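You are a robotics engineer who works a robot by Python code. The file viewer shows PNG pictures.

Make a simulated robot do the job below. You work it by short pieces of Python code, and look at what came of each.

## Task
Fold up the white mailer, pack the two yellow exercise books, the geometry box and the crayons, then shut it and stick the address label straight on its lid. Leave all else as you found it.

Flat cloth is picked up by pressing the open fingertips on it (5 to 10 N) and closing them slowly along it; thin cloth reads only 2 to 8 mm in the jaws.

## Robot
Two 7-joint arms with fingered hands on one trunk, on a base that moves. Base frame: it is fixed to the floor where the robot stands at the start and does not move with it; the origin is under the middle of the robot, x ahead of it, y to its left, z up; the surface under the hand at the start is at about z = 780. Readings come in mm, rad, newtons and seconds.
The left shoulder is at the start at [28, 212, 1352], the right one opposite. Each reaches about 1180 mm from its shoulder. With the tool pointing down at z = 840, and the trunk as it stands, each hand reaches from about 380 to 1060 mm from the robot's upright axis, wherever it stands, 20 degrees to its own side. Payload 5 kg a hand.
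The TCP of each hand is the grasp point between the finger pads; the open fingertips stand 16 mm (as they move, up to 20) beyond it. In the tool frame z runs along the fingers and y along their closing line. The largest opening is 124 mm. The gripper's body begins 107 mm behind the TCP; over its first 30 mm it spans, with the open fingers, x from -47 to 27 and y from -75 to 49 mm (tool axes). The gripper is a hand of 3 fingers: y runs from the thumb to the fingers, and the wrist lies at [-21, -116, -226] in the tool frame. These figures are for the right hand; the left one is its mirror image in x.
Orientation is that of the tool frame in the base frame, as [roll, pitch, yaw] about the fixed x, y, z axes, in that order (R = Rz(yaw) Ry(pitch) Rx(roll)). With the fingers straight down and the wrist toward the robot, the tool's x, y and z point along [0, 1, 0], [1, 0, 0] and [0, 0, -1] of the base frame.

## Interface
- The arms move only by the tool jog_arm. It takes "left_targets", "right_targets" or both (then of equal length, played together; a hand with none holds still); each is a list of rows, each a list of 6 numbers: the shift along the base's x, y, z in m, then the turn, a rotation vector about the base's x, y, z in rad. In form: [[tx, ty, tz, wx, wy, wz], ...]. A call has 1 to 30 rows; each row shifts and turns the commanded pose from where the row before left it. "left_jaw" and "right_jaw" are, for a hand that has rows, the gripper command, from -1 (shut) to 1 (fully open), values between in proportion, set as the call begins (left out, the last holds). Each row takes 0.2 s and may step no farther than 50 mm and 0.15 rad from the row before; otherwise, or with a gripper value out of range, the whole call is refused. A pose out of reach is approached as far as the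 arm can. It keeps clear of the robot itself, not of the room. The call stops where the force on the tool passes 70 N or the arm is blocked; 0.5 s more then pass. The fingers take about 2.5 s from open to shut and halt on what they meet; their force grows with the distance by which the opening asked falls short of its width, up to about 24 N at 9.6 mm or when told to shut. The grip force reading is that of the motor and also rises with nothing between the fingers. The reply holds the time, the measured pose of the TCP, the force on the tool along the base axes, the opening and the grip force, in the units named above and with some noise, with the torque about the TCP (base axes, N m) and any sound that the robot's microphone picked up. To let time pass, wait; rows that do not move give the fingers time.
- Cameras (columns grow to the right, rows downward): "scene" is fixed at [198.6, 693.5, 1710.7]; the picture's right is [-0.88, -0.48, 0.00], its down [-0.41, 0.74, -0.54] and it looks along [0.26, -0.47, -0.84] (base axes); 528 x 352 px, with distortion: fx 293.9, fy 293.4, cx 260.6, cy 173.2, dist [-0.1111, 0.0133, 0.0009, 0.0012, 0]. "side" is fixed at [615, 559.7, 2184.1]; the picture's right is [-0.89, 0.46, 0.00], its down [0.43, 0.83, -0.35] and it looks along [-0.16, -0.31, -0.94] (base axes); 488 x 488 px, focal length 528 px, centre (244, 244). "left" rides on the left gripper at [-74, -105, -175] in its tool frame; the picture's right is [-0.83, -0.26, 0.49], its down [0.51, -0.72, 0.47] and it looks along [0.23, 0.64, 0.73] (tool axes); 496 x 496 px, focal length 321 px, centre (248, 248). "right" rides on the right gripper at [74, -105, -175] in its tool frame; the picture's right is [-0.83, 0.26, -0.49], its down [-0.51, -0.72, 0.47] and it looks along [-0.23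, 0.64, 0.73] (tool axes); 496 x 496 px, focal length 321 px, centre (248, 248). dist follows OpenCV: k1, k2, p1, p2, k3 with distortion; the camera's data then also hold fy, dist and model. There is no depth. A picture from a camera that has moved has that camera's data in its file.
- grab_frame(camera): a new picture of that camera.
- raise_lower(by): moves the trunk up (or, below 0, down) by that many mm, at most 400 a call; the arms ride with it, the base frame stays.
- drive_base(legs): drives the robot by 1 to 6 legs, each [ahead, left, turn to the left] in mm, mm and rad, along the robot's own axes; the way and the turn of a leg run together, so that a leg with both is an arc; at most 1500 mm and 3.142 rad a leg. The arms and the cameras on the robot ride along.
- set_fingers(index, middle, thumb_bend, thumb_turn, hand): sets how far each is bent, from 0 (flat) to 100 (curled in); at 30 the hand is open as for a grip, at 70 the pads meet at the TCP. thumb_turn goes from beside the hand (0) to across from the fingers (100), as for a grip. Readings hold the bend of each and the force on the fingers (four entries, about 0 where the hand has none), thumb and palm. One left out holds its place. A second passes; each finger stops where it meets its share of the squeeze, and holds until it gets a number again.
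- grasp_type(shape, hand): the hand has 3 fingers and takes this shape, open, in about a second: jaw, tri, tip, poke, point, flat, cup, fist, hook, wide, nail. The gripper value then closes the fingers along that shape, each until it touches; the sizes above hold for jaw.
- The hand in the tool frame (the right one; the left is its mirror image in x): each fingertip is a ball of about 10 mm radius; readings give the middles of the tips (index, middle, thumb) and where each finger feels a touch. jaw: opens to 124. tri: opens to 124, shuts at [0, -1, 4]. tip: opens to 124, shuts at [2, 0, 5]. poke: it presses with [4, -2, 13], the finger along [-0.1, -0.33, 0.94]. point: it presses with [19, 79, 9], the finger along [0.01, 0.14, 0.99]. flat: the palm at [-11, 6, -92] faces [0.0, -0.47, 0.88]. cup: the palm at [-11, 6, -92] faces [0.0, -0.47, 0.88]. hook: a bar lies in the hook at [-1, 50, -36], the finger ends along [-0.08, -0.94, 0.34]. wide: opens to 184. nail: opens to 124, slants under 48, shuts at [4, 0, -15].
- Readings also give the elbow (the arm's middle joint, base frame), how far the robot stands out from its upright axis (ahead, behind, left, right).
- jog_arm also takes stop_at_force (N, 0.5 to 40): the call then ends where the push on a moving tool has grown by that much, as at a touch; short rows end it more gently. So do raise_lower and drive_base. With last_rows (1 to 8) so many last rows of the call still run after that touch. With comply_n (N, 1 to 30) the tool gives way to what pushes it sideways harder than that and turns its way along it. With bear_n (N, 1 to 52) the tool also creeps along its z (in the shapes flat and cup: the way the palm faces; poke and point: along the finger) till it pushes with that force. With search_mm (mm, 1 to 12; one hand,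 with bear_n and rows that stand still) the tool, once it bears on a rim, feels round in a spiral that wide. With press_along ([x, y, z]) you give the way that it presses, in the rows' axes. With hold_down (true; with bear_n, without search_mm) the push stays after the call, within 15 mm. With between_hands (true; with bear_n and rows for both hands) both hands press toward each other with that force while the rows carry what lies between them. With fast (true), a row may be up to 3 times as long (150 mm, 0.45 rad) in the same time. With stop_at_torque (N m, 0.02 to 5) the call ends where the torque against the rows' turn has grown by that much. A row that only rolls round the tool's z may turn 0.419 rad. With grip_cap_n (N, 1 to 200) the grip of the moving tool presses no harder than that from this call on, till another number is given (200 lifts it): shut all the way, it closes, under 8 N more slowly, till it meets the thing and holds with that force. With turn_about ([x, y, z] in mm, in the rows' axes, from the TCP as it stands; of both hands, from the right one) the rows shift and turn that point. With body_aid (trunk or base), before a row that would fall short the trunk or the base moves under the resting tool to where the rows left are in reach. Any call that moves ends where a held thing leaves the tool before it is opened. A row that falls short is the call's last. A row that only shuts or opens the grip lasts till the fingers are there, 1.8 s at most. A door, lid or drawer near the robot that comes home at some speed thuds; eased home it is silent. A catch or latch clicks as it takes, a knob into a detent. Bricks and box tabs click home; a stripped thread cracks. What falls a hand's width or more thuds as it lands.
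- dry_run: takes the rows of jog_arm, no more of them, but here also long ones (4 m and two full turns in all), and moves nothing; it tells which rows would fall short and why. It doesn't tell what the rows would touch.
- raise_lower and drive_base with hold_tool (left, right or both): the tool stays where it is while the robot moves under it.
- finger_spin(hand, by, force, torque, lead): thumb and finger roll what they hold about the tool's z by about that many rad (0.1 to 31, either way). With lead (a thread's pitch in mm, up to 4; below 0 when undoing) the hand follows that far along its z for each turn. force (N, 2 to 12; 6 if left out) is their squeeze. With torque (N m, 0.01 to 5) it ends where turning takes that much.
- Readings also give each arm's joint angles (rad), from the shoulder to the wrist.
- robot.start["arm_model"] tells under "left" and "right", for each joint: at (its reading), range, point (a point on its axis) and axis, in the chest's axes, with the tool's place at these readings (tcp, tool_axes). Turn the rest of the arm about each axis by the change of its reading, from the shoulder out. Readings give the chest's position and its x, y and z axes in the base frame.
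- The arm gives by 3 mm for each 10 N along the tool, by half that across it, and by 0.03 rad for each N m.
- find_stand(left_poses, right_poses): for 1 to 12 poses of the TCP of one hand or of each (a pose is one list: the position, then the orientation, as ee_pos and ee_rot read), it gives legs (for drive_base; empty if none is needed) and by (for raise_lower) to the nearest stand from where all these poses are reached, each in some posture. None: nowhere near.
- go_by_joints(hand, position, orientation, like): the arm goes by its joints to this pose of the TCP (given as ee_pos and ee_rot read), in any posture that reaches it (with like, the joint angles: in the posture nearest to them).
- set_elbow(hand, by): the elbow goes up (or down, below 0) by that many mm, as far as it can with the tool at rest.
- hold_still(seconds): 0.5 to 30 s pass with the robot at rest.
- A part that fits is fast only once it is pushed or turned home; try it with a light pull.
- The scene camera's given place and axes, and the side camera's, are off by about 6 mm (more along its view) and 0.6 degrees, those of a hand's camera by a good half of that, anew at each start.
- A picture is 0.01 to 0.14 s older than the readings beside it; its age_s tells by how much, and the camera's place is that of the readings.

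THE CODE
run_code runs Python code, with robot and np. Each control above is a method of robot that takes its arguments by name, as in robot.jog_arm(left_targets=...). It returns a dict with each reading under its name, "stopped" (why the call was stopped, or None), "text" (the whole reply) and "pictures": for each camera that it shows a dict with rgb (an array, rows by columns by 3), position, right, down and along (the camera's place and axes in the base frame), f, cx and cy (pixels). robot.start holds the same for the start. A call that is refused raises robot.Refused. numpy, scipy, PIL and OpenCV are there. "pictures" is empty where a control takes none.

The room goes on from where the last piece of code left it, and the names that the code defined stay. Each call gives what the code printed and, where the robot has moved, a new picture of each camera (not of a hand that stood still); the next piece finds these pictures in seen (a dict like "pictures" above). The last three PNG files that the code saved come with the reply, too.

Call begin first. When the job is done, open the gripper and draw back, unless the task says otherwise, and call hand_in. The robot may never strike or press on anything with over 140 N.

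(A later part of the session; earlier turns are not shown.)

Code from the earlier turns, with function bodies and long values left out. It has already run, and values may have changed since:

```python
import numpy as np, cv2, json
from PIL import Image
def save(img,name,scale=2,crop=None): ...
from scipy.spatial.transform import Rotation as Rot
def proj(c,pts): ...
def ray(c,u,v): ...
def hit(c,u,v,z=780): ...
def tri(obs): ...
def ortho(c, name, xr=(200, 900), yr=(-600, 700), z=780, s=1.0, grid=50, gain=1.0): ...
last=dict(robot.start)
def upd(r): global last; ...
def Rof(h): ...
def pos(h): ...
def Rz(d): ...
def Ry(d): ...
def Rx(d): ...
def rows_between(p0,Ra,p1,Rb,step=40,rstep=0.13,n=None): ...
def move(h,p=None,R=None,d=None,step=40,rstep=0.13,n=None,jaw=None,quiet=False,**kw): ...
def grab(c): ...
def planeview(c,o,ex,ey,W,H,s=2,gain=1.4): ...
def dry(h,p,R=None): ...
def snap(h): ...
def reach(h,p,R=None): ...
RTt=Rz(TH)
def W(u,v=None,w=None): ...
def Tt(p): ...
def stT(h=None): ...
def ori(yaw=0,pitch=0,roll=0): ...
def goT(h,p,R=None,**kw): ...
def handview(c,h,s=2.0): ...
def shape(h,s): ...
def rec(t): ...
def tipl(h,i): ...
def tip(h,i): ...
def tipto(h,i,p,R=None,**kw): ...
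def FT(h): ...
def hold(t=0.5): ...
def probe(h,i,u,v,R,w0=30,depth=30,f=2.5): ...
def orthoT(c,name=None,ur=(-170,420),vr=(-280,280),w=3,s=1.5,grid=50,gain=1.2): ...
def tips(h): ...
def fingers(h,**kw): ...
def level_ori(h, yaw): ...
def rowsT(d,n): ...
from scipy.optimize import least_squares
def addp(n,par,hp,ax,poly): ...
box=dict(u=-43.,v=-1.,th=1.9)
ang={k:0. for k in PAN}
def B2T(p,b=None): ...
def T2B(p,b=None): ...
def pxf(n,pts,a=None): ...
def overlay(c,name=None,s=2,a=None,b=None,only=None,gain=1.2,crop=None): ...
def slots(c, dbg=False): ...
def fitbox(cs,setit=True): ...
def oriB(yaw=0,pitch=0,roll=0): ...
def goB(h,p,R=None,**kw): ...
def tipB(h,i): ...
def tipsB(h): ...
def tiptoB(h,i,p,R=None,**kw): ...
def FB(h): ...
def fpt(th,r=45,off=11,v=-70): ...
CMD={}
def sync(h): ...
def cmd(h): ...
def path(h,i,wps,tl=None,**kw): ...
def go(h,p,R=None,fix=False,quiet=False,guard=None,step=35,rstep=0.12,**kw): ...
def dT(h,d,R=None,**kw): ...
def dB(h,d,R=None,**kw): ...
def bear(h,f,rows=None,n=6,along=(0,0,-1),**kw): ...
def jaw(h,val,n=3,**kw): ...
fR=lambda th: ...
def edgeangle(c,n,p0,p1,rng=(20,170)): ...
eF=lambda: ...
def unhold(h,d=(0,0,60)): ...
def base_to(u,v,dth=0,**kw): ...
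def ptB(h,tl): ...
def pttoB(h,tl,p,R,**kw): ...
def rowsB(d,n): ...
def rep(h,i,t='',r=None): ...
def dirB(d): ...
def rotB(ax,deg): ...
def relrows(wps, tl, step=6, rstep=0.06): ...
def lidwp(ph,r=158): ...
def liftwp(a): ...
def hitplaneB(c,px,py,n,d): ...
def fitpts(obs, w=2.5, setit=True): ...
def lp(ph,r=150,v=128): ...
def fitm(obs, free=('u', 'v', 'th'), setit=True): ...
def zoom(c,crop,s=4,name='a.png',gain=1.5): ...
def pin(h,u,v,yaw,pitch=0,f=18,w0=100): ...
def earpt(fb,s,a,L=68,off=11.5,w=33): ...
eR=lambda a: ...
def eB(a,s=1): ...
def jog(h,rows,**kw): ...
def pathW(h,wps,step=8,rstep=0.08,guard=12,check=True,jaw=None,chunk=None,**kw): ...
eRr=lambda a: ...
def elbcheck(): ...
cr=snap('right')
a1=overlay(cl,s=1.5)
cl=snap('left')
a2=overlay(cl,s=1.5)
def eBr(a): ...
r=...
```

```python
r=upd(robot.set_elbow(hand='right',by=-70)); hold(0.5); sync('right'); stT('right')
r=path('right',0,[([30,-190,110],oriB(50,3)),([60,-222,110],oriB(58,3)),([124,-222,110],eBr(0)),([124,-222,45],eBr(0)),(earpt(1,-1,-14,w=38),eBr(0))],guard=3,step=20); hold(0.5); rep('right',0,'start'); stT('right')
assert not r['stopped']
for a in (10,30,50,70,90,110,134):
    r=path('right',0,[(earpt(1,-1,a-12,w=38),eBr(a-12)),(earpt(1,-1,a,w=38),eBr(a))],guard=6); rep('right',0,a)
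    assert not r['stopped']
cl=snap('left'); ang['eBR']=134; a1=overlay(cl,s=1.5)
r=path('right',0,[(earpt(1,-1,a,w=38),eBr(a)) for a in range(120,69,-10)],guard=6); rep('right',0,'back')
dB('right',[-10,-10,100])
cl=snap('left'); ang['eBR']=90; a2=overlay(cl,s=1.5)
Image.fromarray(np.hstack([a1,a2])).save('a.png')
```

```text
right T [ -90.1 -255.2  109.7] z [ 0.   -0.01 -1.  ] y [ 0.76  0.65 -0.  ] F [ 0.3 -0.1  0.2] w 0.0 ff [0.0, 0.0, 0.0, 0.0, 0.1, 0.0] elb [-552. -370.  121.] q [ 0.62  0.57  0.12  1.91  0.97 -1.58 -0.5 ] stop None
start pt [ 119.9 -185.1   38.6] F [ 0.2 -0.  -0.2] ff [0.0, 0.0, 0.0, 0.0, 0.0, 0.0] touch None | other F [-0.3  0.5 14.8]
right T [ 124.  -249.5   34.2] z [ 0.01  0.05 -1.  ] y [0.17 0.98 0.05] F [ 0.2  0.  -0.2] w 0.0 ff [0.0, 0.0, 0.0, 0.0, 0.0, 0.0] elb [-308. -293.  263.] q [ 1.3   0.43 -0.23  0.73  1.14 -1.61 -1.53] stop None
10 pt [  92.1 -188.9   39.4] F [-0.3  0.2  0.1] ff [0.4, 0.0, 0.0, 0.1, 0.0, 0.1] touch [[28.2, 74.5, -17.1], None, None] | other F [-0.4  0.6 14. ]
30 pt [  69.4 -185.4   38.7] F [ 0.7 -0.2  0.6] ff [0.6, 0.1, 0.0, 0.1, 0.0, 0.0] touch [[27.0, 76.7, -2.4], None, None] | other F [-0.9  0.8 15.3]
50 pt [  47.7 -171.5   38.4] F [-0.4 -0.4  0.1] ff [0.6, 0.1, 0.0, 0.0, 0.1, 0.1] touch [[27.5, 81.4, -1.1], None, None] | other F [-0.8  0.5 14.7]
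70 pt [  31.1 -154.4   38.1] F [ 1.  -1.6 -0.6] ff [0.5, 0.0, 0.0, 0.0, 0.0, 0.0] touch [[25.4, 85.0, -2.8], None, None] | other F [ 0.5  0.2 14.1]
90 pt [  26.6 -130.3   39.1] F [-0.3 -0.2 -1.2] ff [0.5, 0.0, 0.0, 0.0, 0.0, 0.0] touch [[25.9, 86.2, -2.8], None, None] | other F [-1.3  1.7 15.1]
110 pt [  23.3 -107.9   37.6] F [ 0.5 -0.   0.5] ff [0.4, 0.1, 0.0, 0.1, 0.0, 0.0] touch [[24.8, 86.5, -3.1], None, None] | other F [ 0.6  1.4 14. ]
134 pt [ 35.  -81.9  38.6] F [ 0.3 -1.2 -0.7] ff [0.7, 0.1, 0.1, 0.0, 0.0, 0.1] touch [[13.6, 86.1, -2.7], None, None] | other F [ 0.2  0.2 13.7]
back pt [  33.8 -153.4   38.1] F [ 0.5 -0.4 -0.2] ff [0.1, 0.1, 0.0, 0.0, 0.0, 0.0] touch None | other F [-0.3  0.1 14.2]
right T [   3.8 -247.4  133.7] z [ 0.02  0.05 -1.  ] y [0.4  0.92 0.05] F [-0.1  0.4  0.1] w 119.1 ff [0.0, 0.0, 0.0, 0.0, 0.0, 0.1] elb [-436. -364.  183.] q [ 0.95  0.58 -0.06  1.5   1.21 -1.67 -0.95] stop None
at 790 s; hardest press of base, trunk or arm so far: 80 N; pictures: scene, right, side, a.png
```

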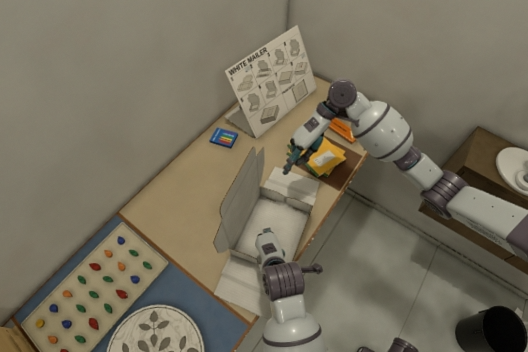

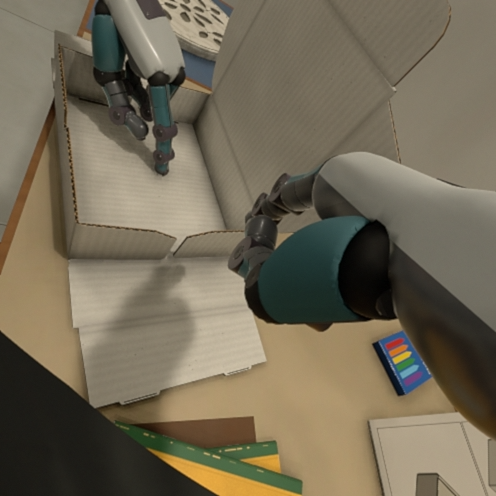

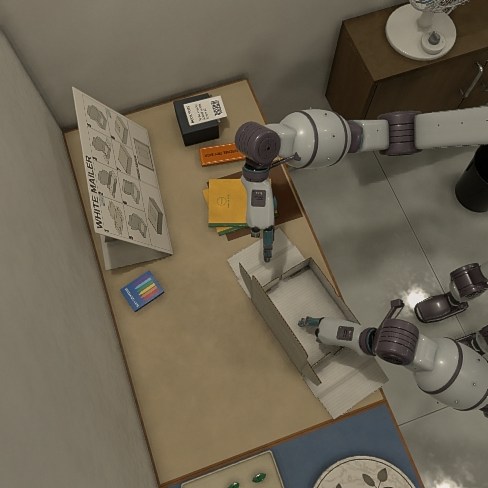

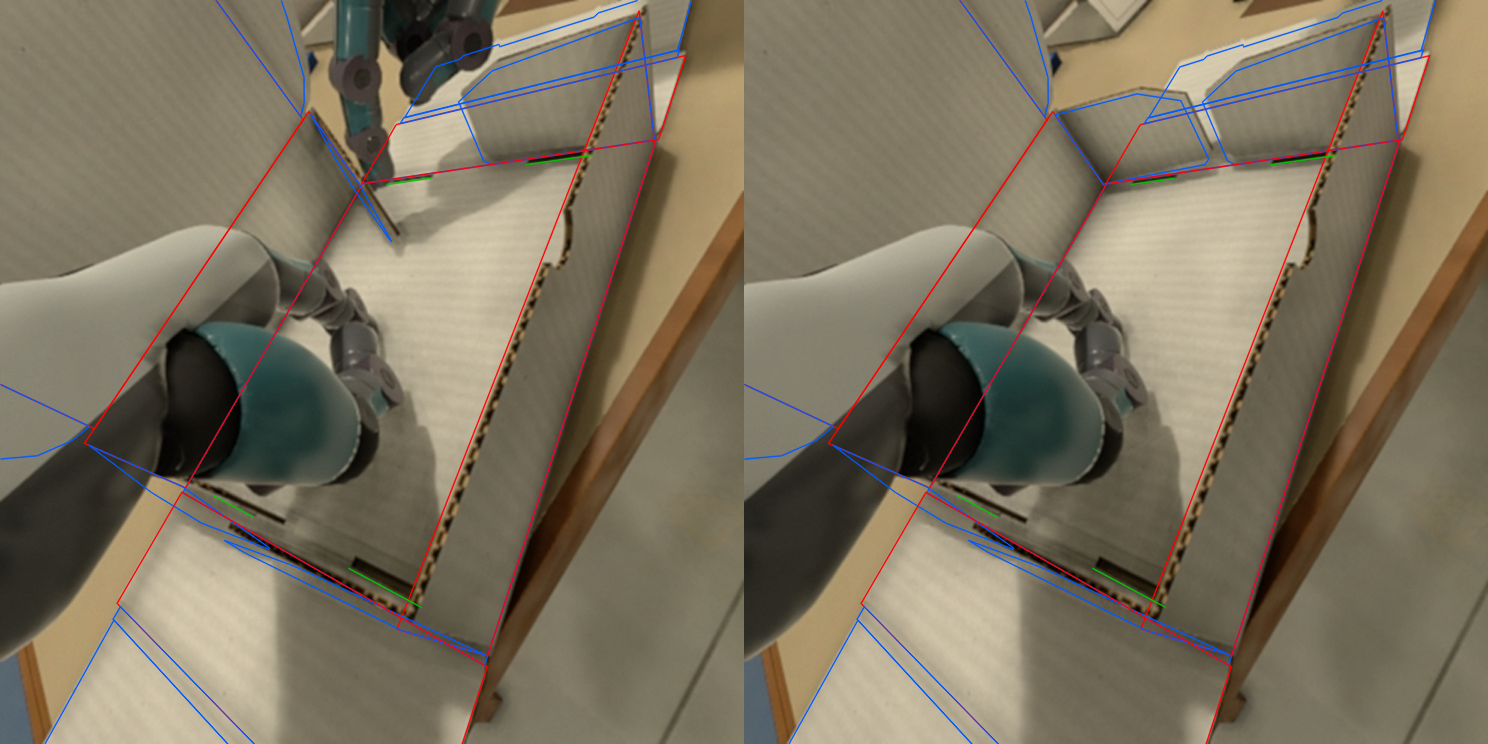

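```python
def unhold(h,d=(0,0,60)):
    sync(h); tgt=pos(h)+RTt@Rz(box['th'])@np.asarray(d,float); R=Rof(h)
    for k in range(3):
        r=pathW(h,[(tgt,R)],step=30,guard=None,chunk=200)
        hold(0.5)
        if not r['stopped']: break
        if 'left the tool' not in r['stopped']: raise RuntimeError(r['stopped'])
    sync(h)
def fitbox(cs,setit=True):
    obs=[o for c in cs for o in slots(c)]
    if len(obs)<2: print('too few',obs); return
    f=lambda x:np.concatenate([B2T([*a,0],dict(u=x[0],v=x[1],th=x[2]))[:2]-p for a,p in obs])
    s=least_squares(f,[box['u'],box['v'],box['th']]); print('fit',s.x.round(2),'n',len(obs),'res',s.fun.round(1))
    if setit:
        if len(obs)<3 and abs(s.x[2]-box['th'])>2.5 or np.abs(s.fun).max()>4: print('rejected'); return
        box.update(u=s.x[0],v=s.x[1],th=s.x[2])
unhold('left',(0,0,110))
tiptoB('left',0,[-90,200,160],oriB(-35,5))
cl=snap('left');cr=snap('right'); fitbox([cl],False);fitbox([cr],False)
pin('right',5,-15,45,f=18,w0=110)
cl=snap('left');cr=snap('right'); fitbox([cl],False);fitbox([cr],False)
Image.fromarray(np.hstack([overlay(cl,s=1.5),overlay(cr,s=1.5)])).save('a.png')
```

```text
left T [-237.9  205.1  155.6] z [ 0.08 -0.03 -1.  ] y [ 0.92 -0.37  0.09] F [ 0.2  0.  -0.4] w 119.1 ff [0.0, 0.0, 0.0, 0.0, 0.0, 0.0] elb [-581.  534.   89.] q [ 0.56  0.51 -0.41  2.5   0.4  -1.64  0.38] stop None
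too few [((50, -115.5), array([  31.67415611, -117.98255793]))]
too few [((-50, 115.5), array([-119.2673277 ,   88.97408117]))]
pin [  5.2 -18.5   9.1] [-1.6 -4.  18.4] [-520. -302.   95.]
too few []
fit [-33.6  -15.97  16.68] n 2 res [-0.1 -1.2  0.1  1.2]
at 811 s; hardest press of base, trunk or arm so far: 80 N; pictures: scene, right, left, side, a.png
```

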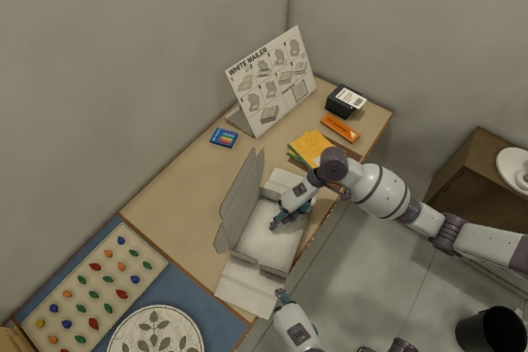

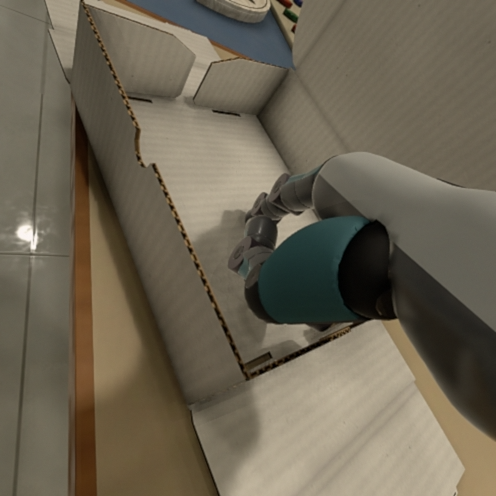

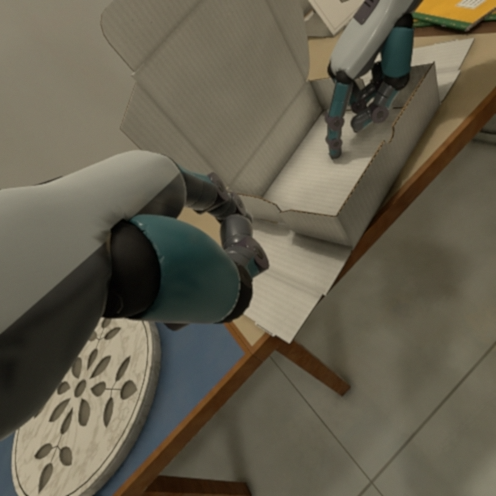

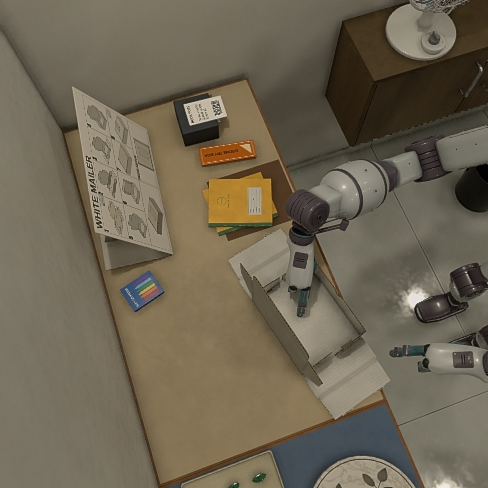

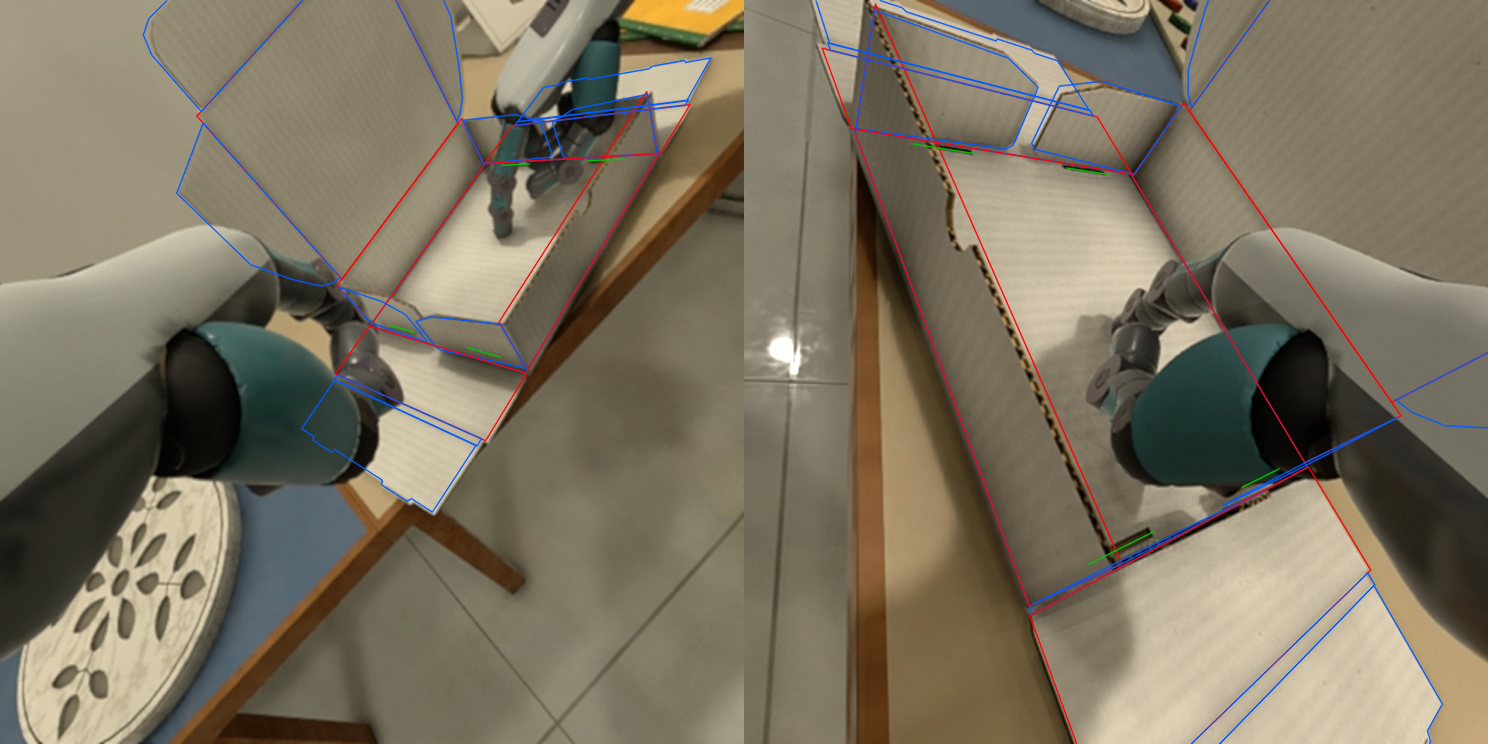

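```python
box.update(u=-40.5,v=-15,th=13)
sync('left'); dT('left',[-40,20,-60],R=ori(-10,20),guard=5)
shape('left','flat'); hold(2.5); print(last['left_fingertips'])
sync('left')
RS=oriB(-10,40)
r=tiptoB('left',1,[-150,245,40],RS,guard=4); assert not r['stopped']
r=tiptoB('left',1,[-130,242,-22],RS,guard=4,fix=True); assert not r['stopped']
print(tipsB('left'),tips('left'))
cl=snap('left'); overlay(cl,'a.png')
```

```text
left hand would fall short: row 1, 2, 3 (row 1: joint 4 at its end (1 is at the shoulder); short by 21.0 mm and 0.087 rad; the last pose is in reach with the trunk moved by 50.0 mm; with body_aid the robot looks for a place from which the rows are in reach)
left fingertips at the last pose, as now bent (base frame): [[195.0, 592.0, 899.0], [104.0, 655.0, 936.0], [147.0, 603.0, 917.0]]
Traceback (most recent call last):
  File "code73", line 3, in <module>
    sync('left'); dT('left',[-40,20,-60],R=ori(-10,20),guard=5)
                  ~~^^^^^^^^^^^^^^^^^^^^^^^^^^^^^^^^^^^^^^^^^^^
  File "code27", line 57, in dT
    def dT(h,d,R=None,**kw): return go(h,cmd(h)[0]+RTt@np.asarray(d,float),R,**kw)
                                    ~~^^^^^^^^^^^^^^^^^^^^^^^^^^^^^^^^^^^^^^^^^^^^
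  File "code27", line 47, in go
    r=pathW(h,[(np.asarray(p,float),R)],step=step,rstep=rstep,guard=guard,**kw)
  File "code67", line 16, in pathW
    if 'every row is in reach' not in t: print(t); raise RuntimeError('reach')
                                                   ^^^^^^^^^^^^^^^^^^^^^^^^^^^
RuntimeError: reach
at 811 s; hardest press of base, trunk or arm so far: 80 N; pictures: scene, side
```

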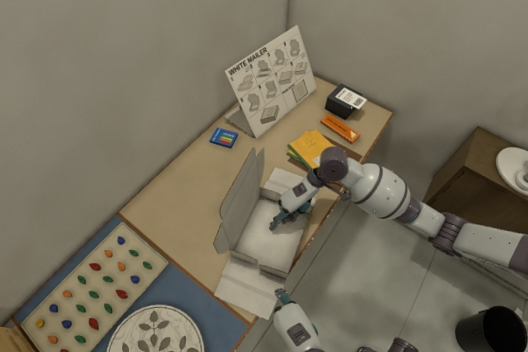

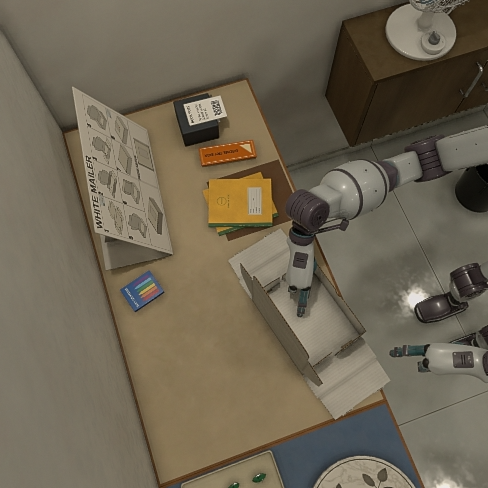

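```python
r=upd(robot.raise_lower(by=70,hold_tool='both')); hold(1); CMD.clear(); print(r['stopped'],last['chest position']); stT()
r=bear('right',18,n=8,hold_down=True); print(tipB('right',0),FB('right'))
sync('left'); dT('left',[-40,20,-60],R=ori(-10,20),guard=5)
shape('left','flat'); hold(2.5); print(last['left_fingertips'])
sync('left')
RS=oriB(-10,40)
r=tiptoB('left',1,[-150,245,40],RS,guard=4); assert not r['stopped']
r=tiptoB('left',1,[-130,242,-22],RS,guard=4,fix=True); assert not r['stopped']
print(tipsB('left'),tips('left'))
cl=snap('left');cr=snap('right')
Image.fromarray(np.hstack([overlay(cl,s=1.5),overlay(cr,s=1.5)])).save('a.png')
```

```text
None [-347.4, 567.9, 1367.5]
left T [-238.9  206.4  154.2] z [ 0.08 -0.03 -1.  ] y [ 0.92 -0.37  0.09] F [0.5 0.5 0.3] w 119.1 ff [0.0, 0.1, 0.1, 0.1, 0.0, 0.0] elb [-646.  549.  173.] q [ 0.31  0.54 -0.46  2.33  0.35 -1.41  0.36] stop None
right T [ -56.6 -106.5    5.6] z [ 0.02  0.04 -1.  ] y [0.54 0.84 0.05] F [-0.7 -2.4 18.3] w 0.0 ff [17.6, 0.0, 0.0, 0.1, 0.0, 0.1] elb [-538. -283.  173.] q [ 0.52  0.39 -0.19  1.5   0.96 -1.3  -0.86] stop None
[  6.19193378 -18.07608982   9.43663524] [-1.76056087 -3.54265796 18.        ]
left T [-276.3  224.    95.7] z [ 0.34 -0.06 -0.94] y [ 0.92 -0.17  0.34] F [-0.6  0.1 -0.8] w 119.1 ff [0.1, 0.1, 0.0, 0.0, 0.1, 0.1] elb [-803.  525.  159.] q [-0.07  0.49 -0.4   2.36 -0.12 -1.    0.53] stop None
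[[-16.5, 119.6, -30.8], [15.5, 131.4, -24.0], [-51.2, 68.7, -58.0]]
left T [-326.8  168.5  -61.2] z [ 0.64  0.03 -0.77] y [0.76 0.04 0.64] F [-1.   0.8 -0.5] w 119.1 ff [0.1, 0.1, 0.0, 0.0, 0.0, 0.1] elb [-914.  422.  154.] q [-0.29  0.26 -0.55  1.92 -1.49 -0.63  1.59] stop None
left T [-306.9  170.3 -125. ] z [ 0.64  0.04 -0.77] y [0.77 0.04 0.64] F [0.8 0.6 0.9] w 119.1 ff [0.0, 0.1, 0.0, 0.1, 0.1, 0.0] elb [-878.  412.  138.] q [-0.2   0.25 -0.56  1.74 -1.6  -0.64  1.76] stop None
[[-149.6  211.9  -24.8]
 [-131.1  241.2  -22.3]
 [-211.1  187.1  -36.6]] [[-234.   157.8  -24.8]
 [-222.5  190.5  -22.3]
 [-288.3  119.8  -36.6]]
at 838 s; hardest press of base, trunk or arm so far: 80 N; pictures: scene, left, side, a.png
```

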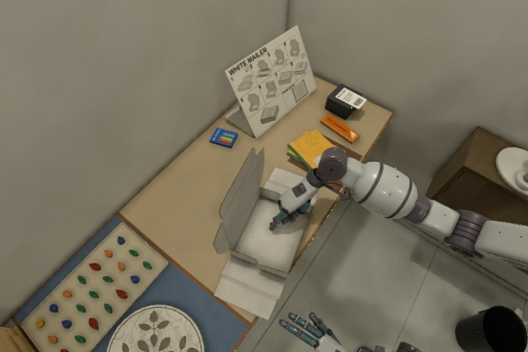

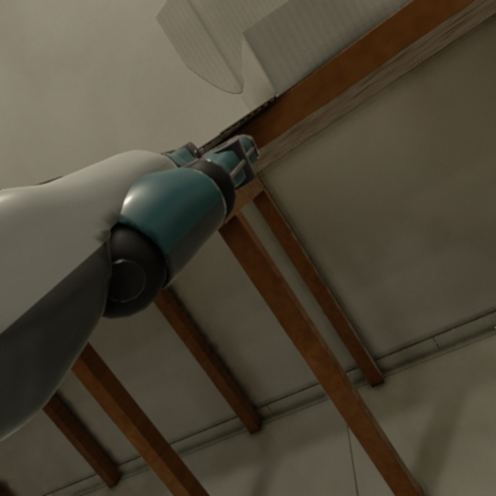

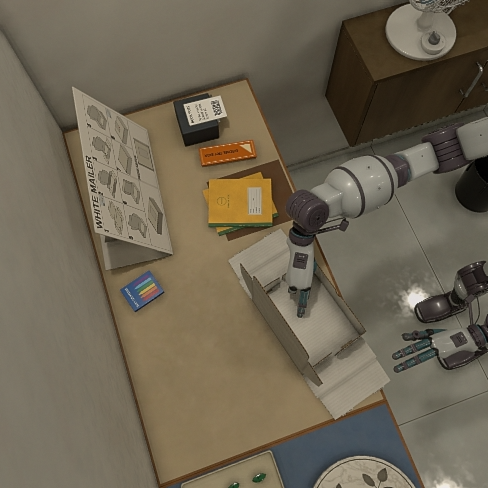

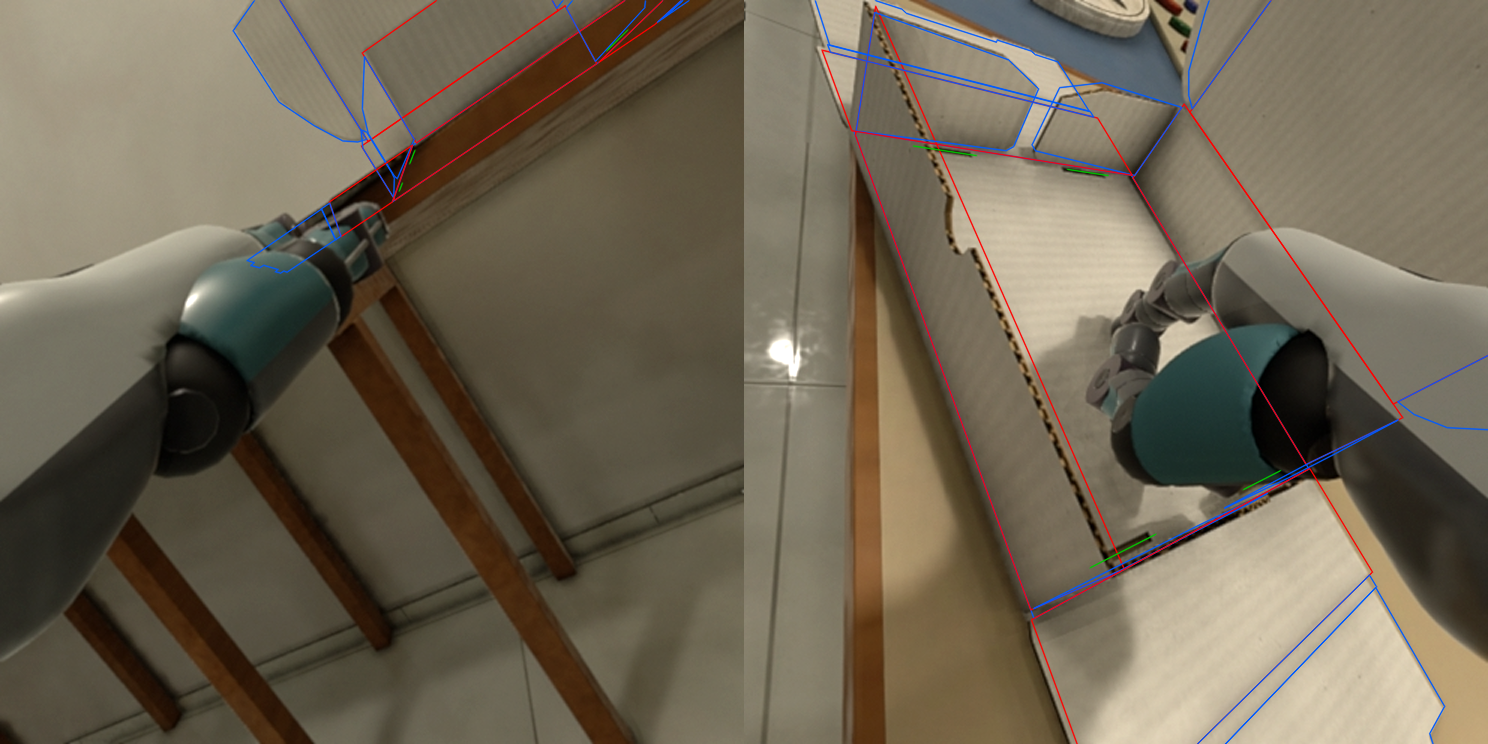

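```python
RS=rotB([1,0,0],18)@oriB(-8,41)
r=tiptoB('left',1,[-100,238,-16],RS,guard=4,fix=True); assert not r['stopped']
r=dT('left',[30,0,0],guard=2,step=3); print(tips('left'),r.get('left_touch'))
sync('left'); dT('left',[-2.5,0,0],quiet=True); print(tipsB('left'))
p=tipB('left',1)
for wv in (-8,2,12,22):
    r=path('left',1,[([p[0],238-max(wv,0)*0.2,wv],RS)],guard=7,step=4); rep('left',1,wv)
    assert not r['stopped']
print(tipsB('left'))
```

```text
left T [-279.   202.8 -116.7] z [ 0.6   0.29 -0.74] y [ 0.8  -0.12  0.59] F [ 0.6  0.1 -0.3] w 119.1 ff [0.1, 0.0, 0.1, 0.0, 0.1, 0.0] elb [-854.  404.  132.] q [-0.16  0.23 -0.56  1.74 -1.48 -0.73  1.35] stop None
STOP stopped in row 10 (left hand): the force on the tool changed by as much as was asked; the commanded pose now lies on the row's line, as far along as the tool got
left T [-256.1  202.6 -117.1] z [ 0.6   0.3  -0.74] y [ 0.79 -0.12  0.59] F [-0.5  0.4  0.3] w 119.1 ff [0.1, 1.0, 0.1, 0.0, 0.1, 0.1] elb [-839.  398.  123.] q [-0.12  0.22 -0.55  1.72 -1.46 -0.71  1.33] stop stopped in row 10 (left hand): the force on the tool changed by as much as was asked; the commanded pose now lies on the row's line, as far along as the tool got
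[[-178.2  163.3  -28.2]
 [-167.7  194.1  -16.7]
 [-232.   128.5  -49. ]] [None, [9.5, 142.2, -21.4], None]
[[ -97.4  206.7  -29.1]
 [ -80.1  234.2  -17.6]
 [-157.8  185.2  -49.6]]
-8 pt [-80.8 238.1  -8.1] F [0.1 0.8 0. ] ff [0.0, 0.3, 0.0, 0.0, 0.1, 0.1] touch [None, [18.0, 129.7, -38.9], None] | other F [-1.2 -1.5 17. ]
2 pt [-80.8 237.    1.2] F [-0.7 -0.3 -0.8] ff [0.0, 0.4, 0.0, 0.0, 0.1, 0.1] touch [None, [16.5, 129.1, -39.1], None] | other F [-0.7 -1.6 18.4]
12 pt [-80.4 235.8  11.5] F [-0.3 -1.2 -0.2] ff [0.0, 1.0, 0.1, 0.0, 0.0, 0.0] touch [None, [15.3, 130.4, -38.7], None] | other F [-0.2 -1.5 16.6]
22 pt [-78.5 234.7  20.5] F [ 0.1  0.9 -0.8] ff [0.1, 1.2, 0.0, 0.0, 0.0, 0.0] touch [None, [14.9, 128.5, -39.7], None] | other F [-0.6 -0.6 17. ]
[[ -96.4  206.4   10.4]
 [ -78.5  234.7   20.5]
 [-157.1  185.2   -9.8]]
at 850 s; hardest press of base, trunk or arm so far: 80 N; pictures: scene, right, left, side
```

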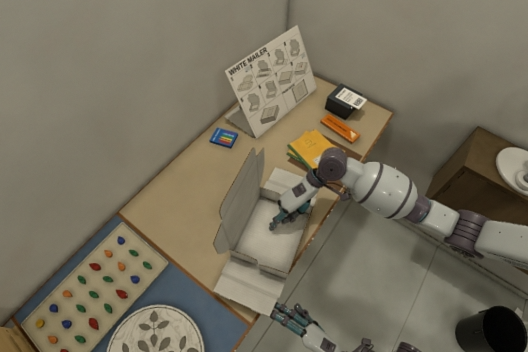

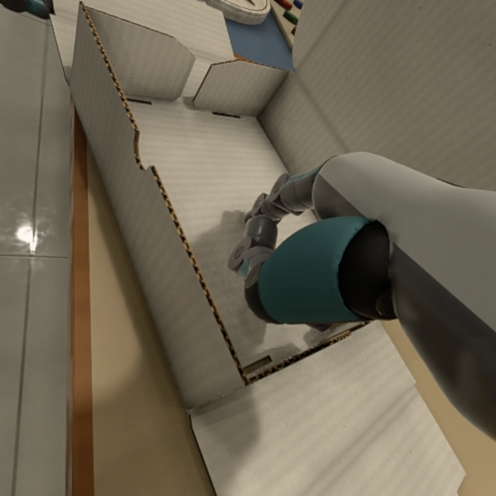

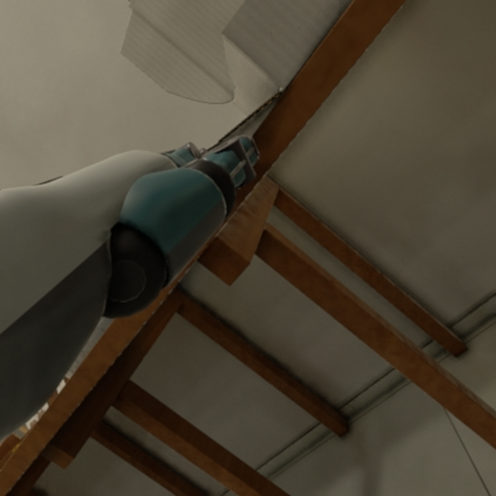

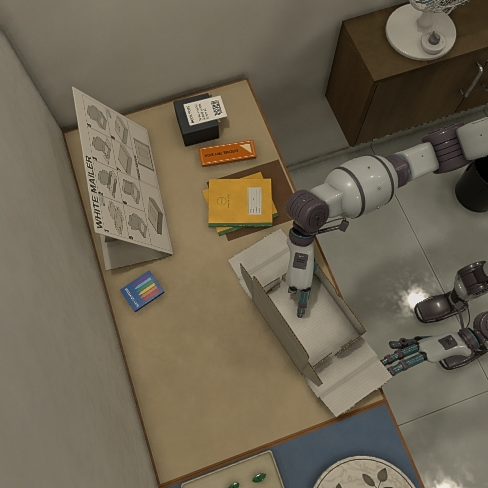

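```python
r=path('left',1,[([-79,233,28],RS),([-40,233,29],RS)],guard=6,step=4); rep('left',1,'in'); print(tipsB('left')); assert not r['stopped']
def sidept(th,s=1,u=-58,r=103,off=11.5):
    t=np.radians(th); return [u,s*(122+r*np.cos(t)+off*np.sin(t)),1.5+r*np.sin(t)-off*np.cos(t)]
def sR(th,s=1): return rotB([1,0,0],s*np.interp(th,[0,60,135,180],[18,18,0,0]))@oriB(-8*s,np.interp(th,[0,30,150],[41,40,28]))
for th in (22,35,50,65,80,92):
    r=path('left',0,[(sidept(th-6),sR(th-6)),(sidept(th),sR(th))] if th>22 else [(sidept(th),sR(th))],guard=8); rep('left',0,th)
    assert not r['stopped']
cr=snap('right'); ang['oL']=88; ang['sL']=4; ang['iL']=3; overlay(cr,'a.png')
```

```text
in pt [-40.2 231.5  30.2] F [-0.1  0.7 -1.4] ff [1.6, 0.1, 0.0, 0.0, 0.0, 0.0] touch [[-17.7, 111.6, -52.2], None, None] | other F [-0.2 -0.8 17.6]
[[ -57.7  203.9   18.7]
 [ -40.2  231.5   30.2]
 [-118.5  183.3   -1.5]]
22 pt [-57.9 222.5  29.3] F [-0.1  0.  -0.2] ff [0.1, 0.8, 0.0, 0.0, 0.0, 0.1] touch [None, [12.9, 124.1, -46.7], None] | other F [ 0.  -1.7 17.5]
35 pt [-59.  212.9  48.4] F [-0.2  0.6 -1.9] ff [1.5, 0.1, 0.0, 0.0, 0.0, 0.1] touch [[-19.8, 110.9, -51.9], None, None] | other F [-0.7 -0.7 17.6]
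50 pt [-59.2 196.7  72.6] F [ 0.3  0.7 -1. ] ff [1.4, 0.0, 0.0, 0.0, 0.0, 0.1] touch [[-23.5, 110.9, -50.6], None, None] | other F [ 0.  -0.9 18. ]
65 pt [-58.  174.9  91.5] F [ 0.1  1.  -1. ] ff [1.5, 0.1, 0.0, 0.0, 0.0, 0.0] touch [[-22.2, 124.1, -36.9], None, None] | other F [ 0.6 -0.9 18.3]
80 pt [-59.5 150.7 100.6] F [0.3 1.4 0.4] ff [1.2, 0.1, 0.0, 0.1, 0.0, 0.1] touch [[-24.1, 124.2, -30.5], None, None] | other F [-0.9 -1.3 17.6]
92 pt [-61.1 126.9 115.4] F [-0.4  0.8  0.5] ff [1.2, 0.1, 0.0, 0.0, 0.0, 0.1] touch [[-24.8, 124.4, -39.2], None, None] | other F [-0.9 -3.1 19.1]
at 863 s; hardest press of base, trunk or arm so far: 80 N; pictures: scene, right, left, side, a.png
```

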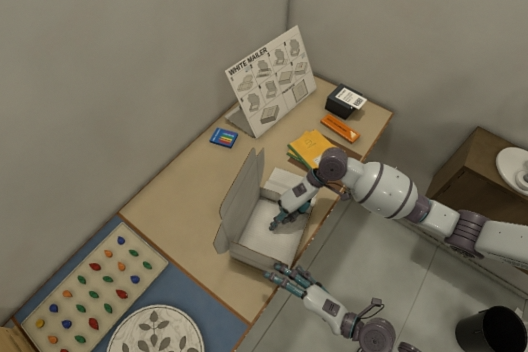

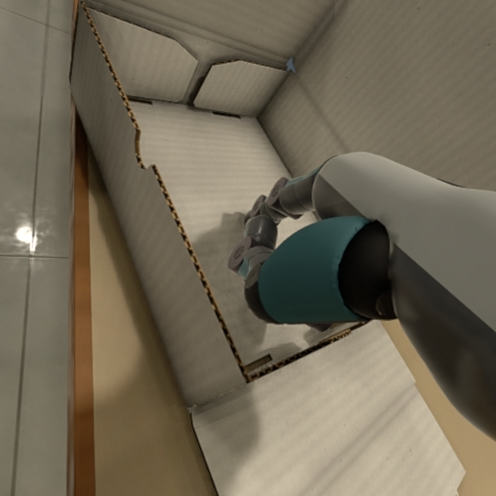

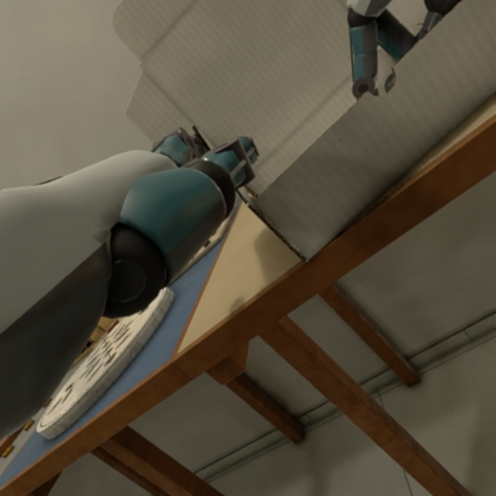

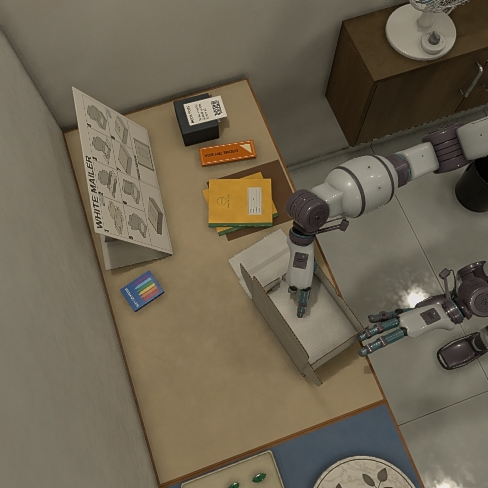

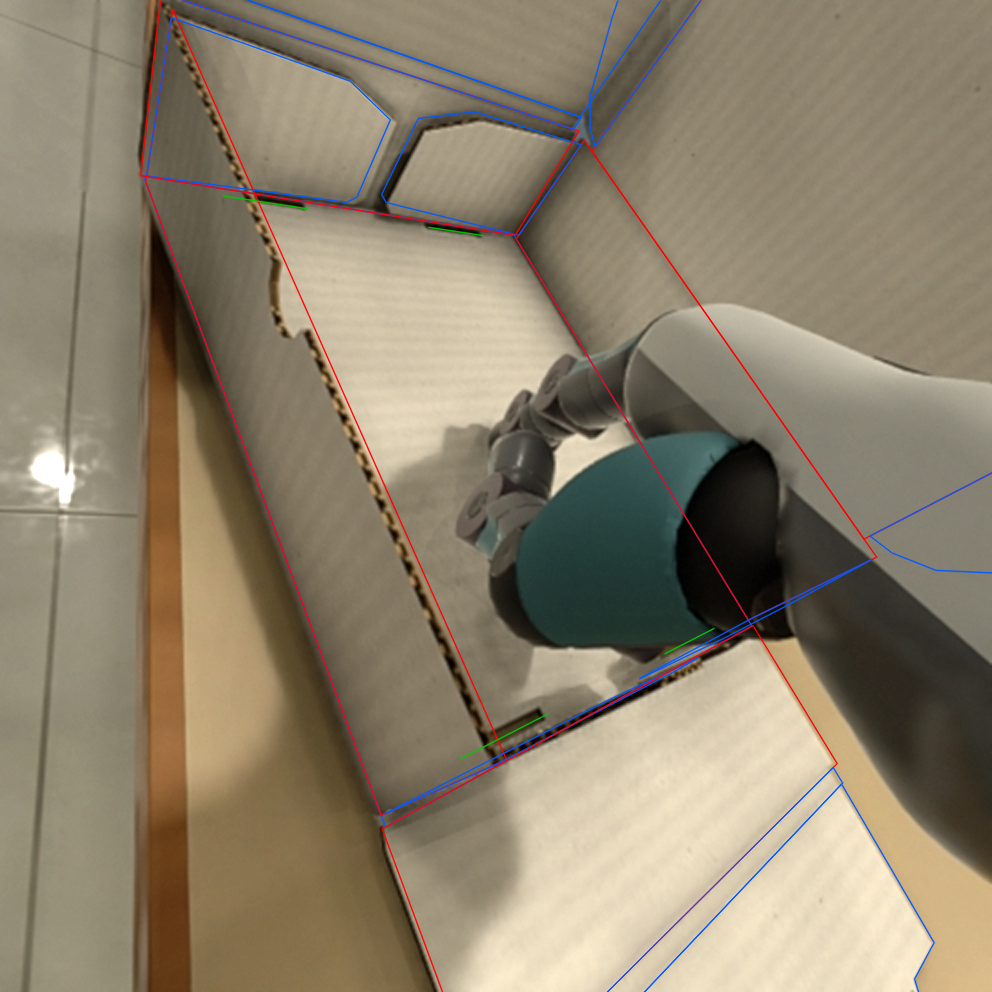

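```python
hold(0.5); print(CMD['left'][0]-pos('left'),Rot.from_matrix(CMD['left'][1]@Rof('left').T).as_rotvec(),last['left_fingertips'],tipB('left',0)); stT('left')
def rollpt(ps,s=1,u=-58,r=46,off=11.5):
    t=np.radians(ps); c=121-5.5*min(ps,90)/90
    return [u,s*(c-r*np.sin(t)+off*np.cos(t)),65+r*np.cos(t)+off*np.sin(t)]
sync('left')
for ps in (15,30,45,60,75,90,100):
    r=path('left',0,[(rollpt(ps-7),sR(90+ps-7)),(rollpt(ps),sR(90+ps))] if ps>15 else [(rollpt(ps),sR(90+ps))],guard=9); rep('left',0,ps)
    assert not r['stopped']
cr=snap('right'); ang['oL']=90; ang['sL']=60; ang['iL']=35; overlay(cr,'a.png')
```

```text
[ 0.21364022 -0.10164946 -0.36973743] [0.00452529 0.0037394  0.00909073] [[-17.0, 121.6, -34.5], [14.2, 130.7, -23.9], [-51.2, 68.7, -58.0]] [-59.53712241 127.64827592 110.37613111]
left T [-213.4  122.6   20.2] z [ 0.53  0.19 -0.83] y [ 0.85 -0.03  0.53] F [-0.8  1.4  0.5] w 0.0 ff [1.1, 0.0, 0.1, 0.0, 0.0, 0.0] elb [-765.  392.  113.] q [ 0.05  0.22 -0.7   1.98 -0.94 -1.    0.92] stop None
15 pt [-57.9 122.7 105. ] F [0.9 2.4 1.3] ff [2.2, 0.0, 0.1, 0.0, 0.1, 0.0] touch [[-22.1, 118.2, -26.5], None, None] | other F [ 1.1 -0.6 17.1]
30 pt [-56.4 108.3 111.5] F [ 0.1  2.9 -0.5] ff [2.5, 0.1, 0.0, 0.0, 0.0, 0.0] touch [[-22.3, 117.8, -27.8], None, None] | other F [-0.8 -0.6 19.4]
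45 pt [-57.3  96.2 105.8] F [2.2 2.9 2.2] ff [3.4, 0.0, 0.0, 0.0, 0.0, 0.1] touch [[-20.6, 117.3, -27.2], None, None] | other F [-0.2 -0.6 17.8]
60 pt [-56.5  87.2  97.1] F [0.4 3.8 1.6] ff [3.4, 0.1, 0.0, 0.1, 0.1, 0.0] touch [[-21.2, 115.5, -24.0], None, None] | other F [ 1.6  0.  17.9]
75 pt [-57.1  78.1  89.6] F [1.2 3.4 1.7] ff [3.1, 0.0, 0.0, 0.0, 0.0, 0.0] touch [[-17.6, 114.5, -24.3], None, None] | other F [-0.2 -1.2 18.2]
90 pt [-59.3  72.1  78.4] F [-0.7  1.2  2.7] ff [2.2, 0.4, 0.0, 0.0, 0.0, 0.0] touch [[-16.6, 115.0, -24.6], None, None] | other F [ 0.7 -1.3 17.6]
100 pt [-58.5  70.   67.2] F [-0.2  1.1  4.5] ff [1.5, 2.5, 0.1, 0.1, 0.0, 0.1] touch [[-16.5, 114.1, -21.5], [16.6, 128.9, -18.8], None] | other F [ 0.3 -0.6 17.7]
at 871 s; hardest press of base, trunk or arm so far: 80 N; pictures: scene, right, left, side, a.png
```

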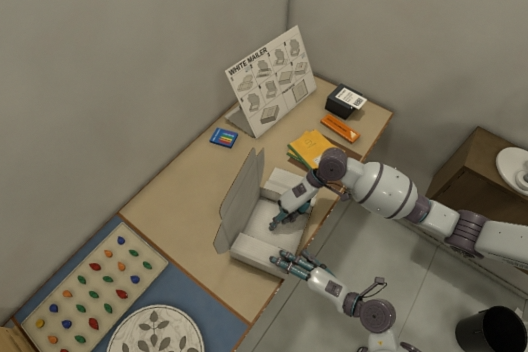

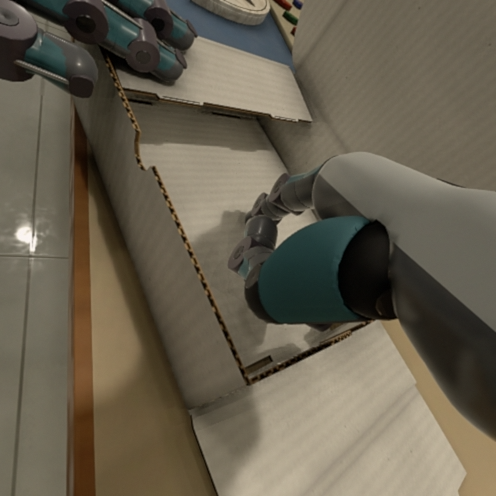

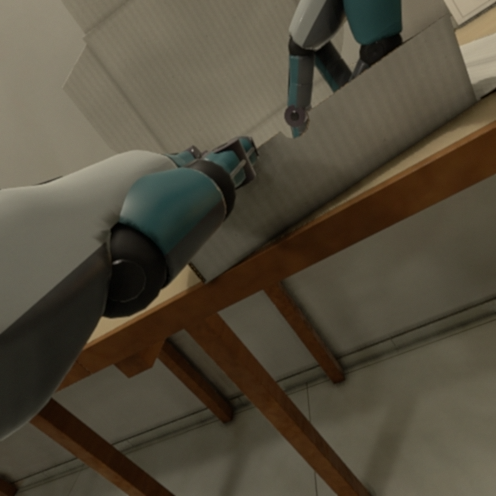

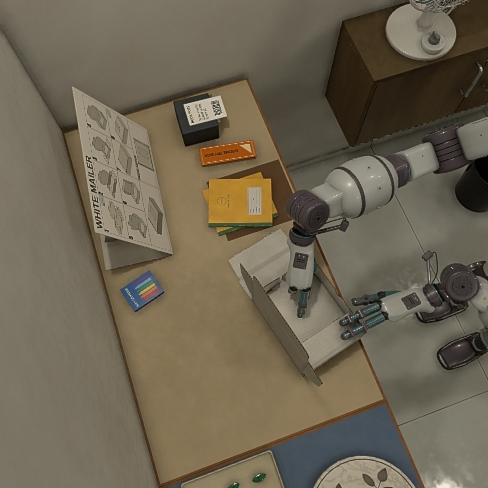

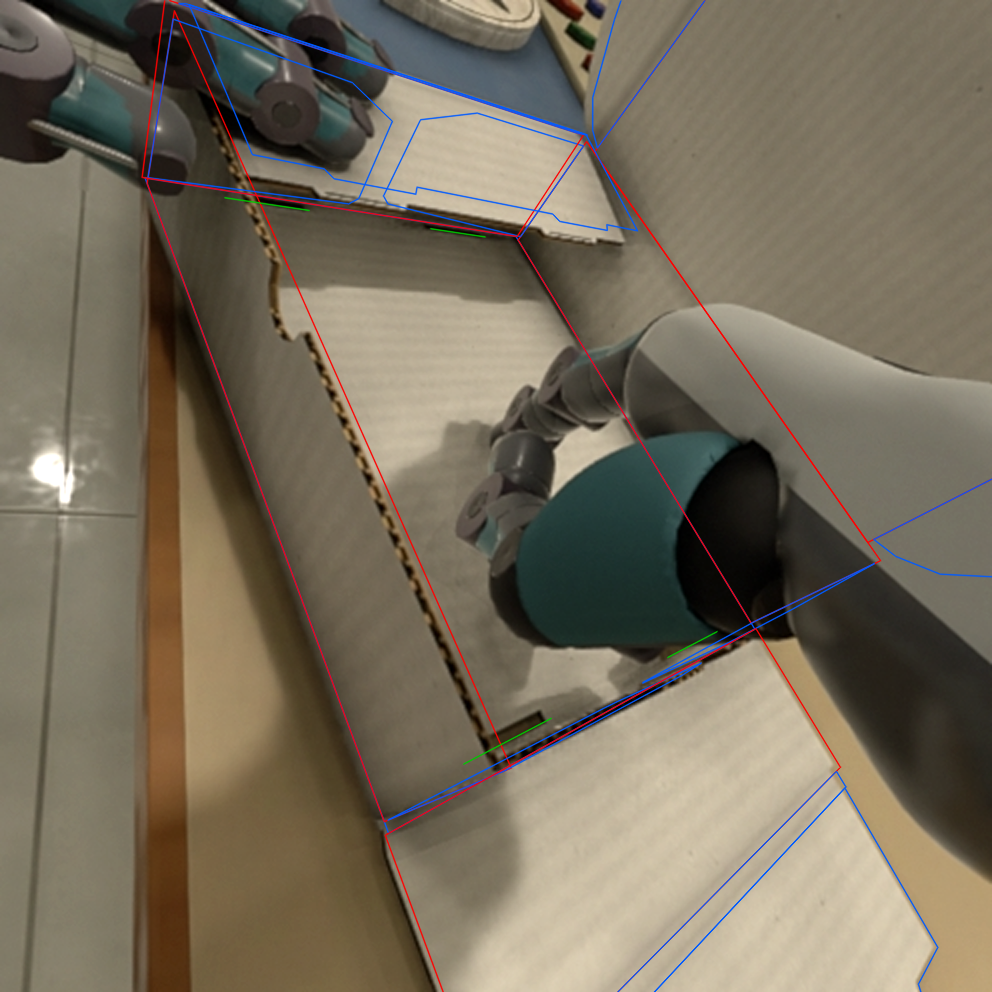

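```python
r=path('left',0,[(rollpt(ps),sR(90+ps)) for ps in (90,75,60,45,30,15)]+[(sidept(th),sR(th)) for th in (85,75,65,55)],guard=9); rep('left',0,'back')
r=dB('left',[-70,0,0],guard=4); 
r=goT('left',[-200,260,130],ori(-30,15),guard=4); assert not r['stopped']
shape('left','jaw'); hold(2.2); jaw('left',-0.27,8); print(last['left_fingertips'],last['left_grip_width'])
sync('left')
r=goB('left',[-20,260,170],oriB(-80,10),guard=4); assert not r['stopped']
cl=snap('left');cr=snap('right'); ang['oL']=55; ang['sL']=20; ang['iL']=10
Image.fromarray(np.hstack([overlay(cl,s=1.5),overlay(cr,s=1.5)])).save('a.png')
```

```text
back pt [-59.  190.8  82.2] F [0.3 0.4 0.3] ff [0.0, 0.1, 0.0, 0.0, 0.0, 0.0] touch None | other F [-0.3 -2.7 19.6]
left T [-291.6  177.9   -1.7] z [ 0.55  0.3  -0.78] y [ 0.83 -0.11  0.54] F [ 0.5 -0.8  0.1] w 118.9 ff [0.1, 0.0, 0.0, 0.0, 0.0, 0.0] elb [-782.  493.  142.] q [ 0.01  0.44 -0.86  2.05 -1.08 -1.13  1.07] stop None
left T [-200.6  260.7  129.8] z [ 0.22 -0.12 -0.97] y [ 0.84 -0.49  0.25] F [-0.1 -0.1 -0.1] w 118.9 ff [0.0, 0.0, 0.0, 0.0, 0.0, 0.1] elb [-617.  707.  324.] q [ 0.51  1.   -0.79  2.22  0.45 -0.8   0.59] stop None
[[-8.1, 31.7, 5.1], [15.4, 32.3, 4.1], [0.3, -33.3, 4.2]] 45.4
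left T [-118.4  232.4  169.7] z [ 0.07 -0.16 -0.98] y [ 0.38 -0.91  0.18] F [-0.  -0.5 -0.5] w 45.4 ff [0.0, 0.0, 0.0, 0.0, 0.0, 0.1] elb [-486.  676.  378.] q [ 1.    0.91 -1.04  1.86  1.49 -0.84 -0.51] stop None
at 903 s; hardest press of base, trunk or arm so far: 80 N; pictures: scene, left, side, a.png
```

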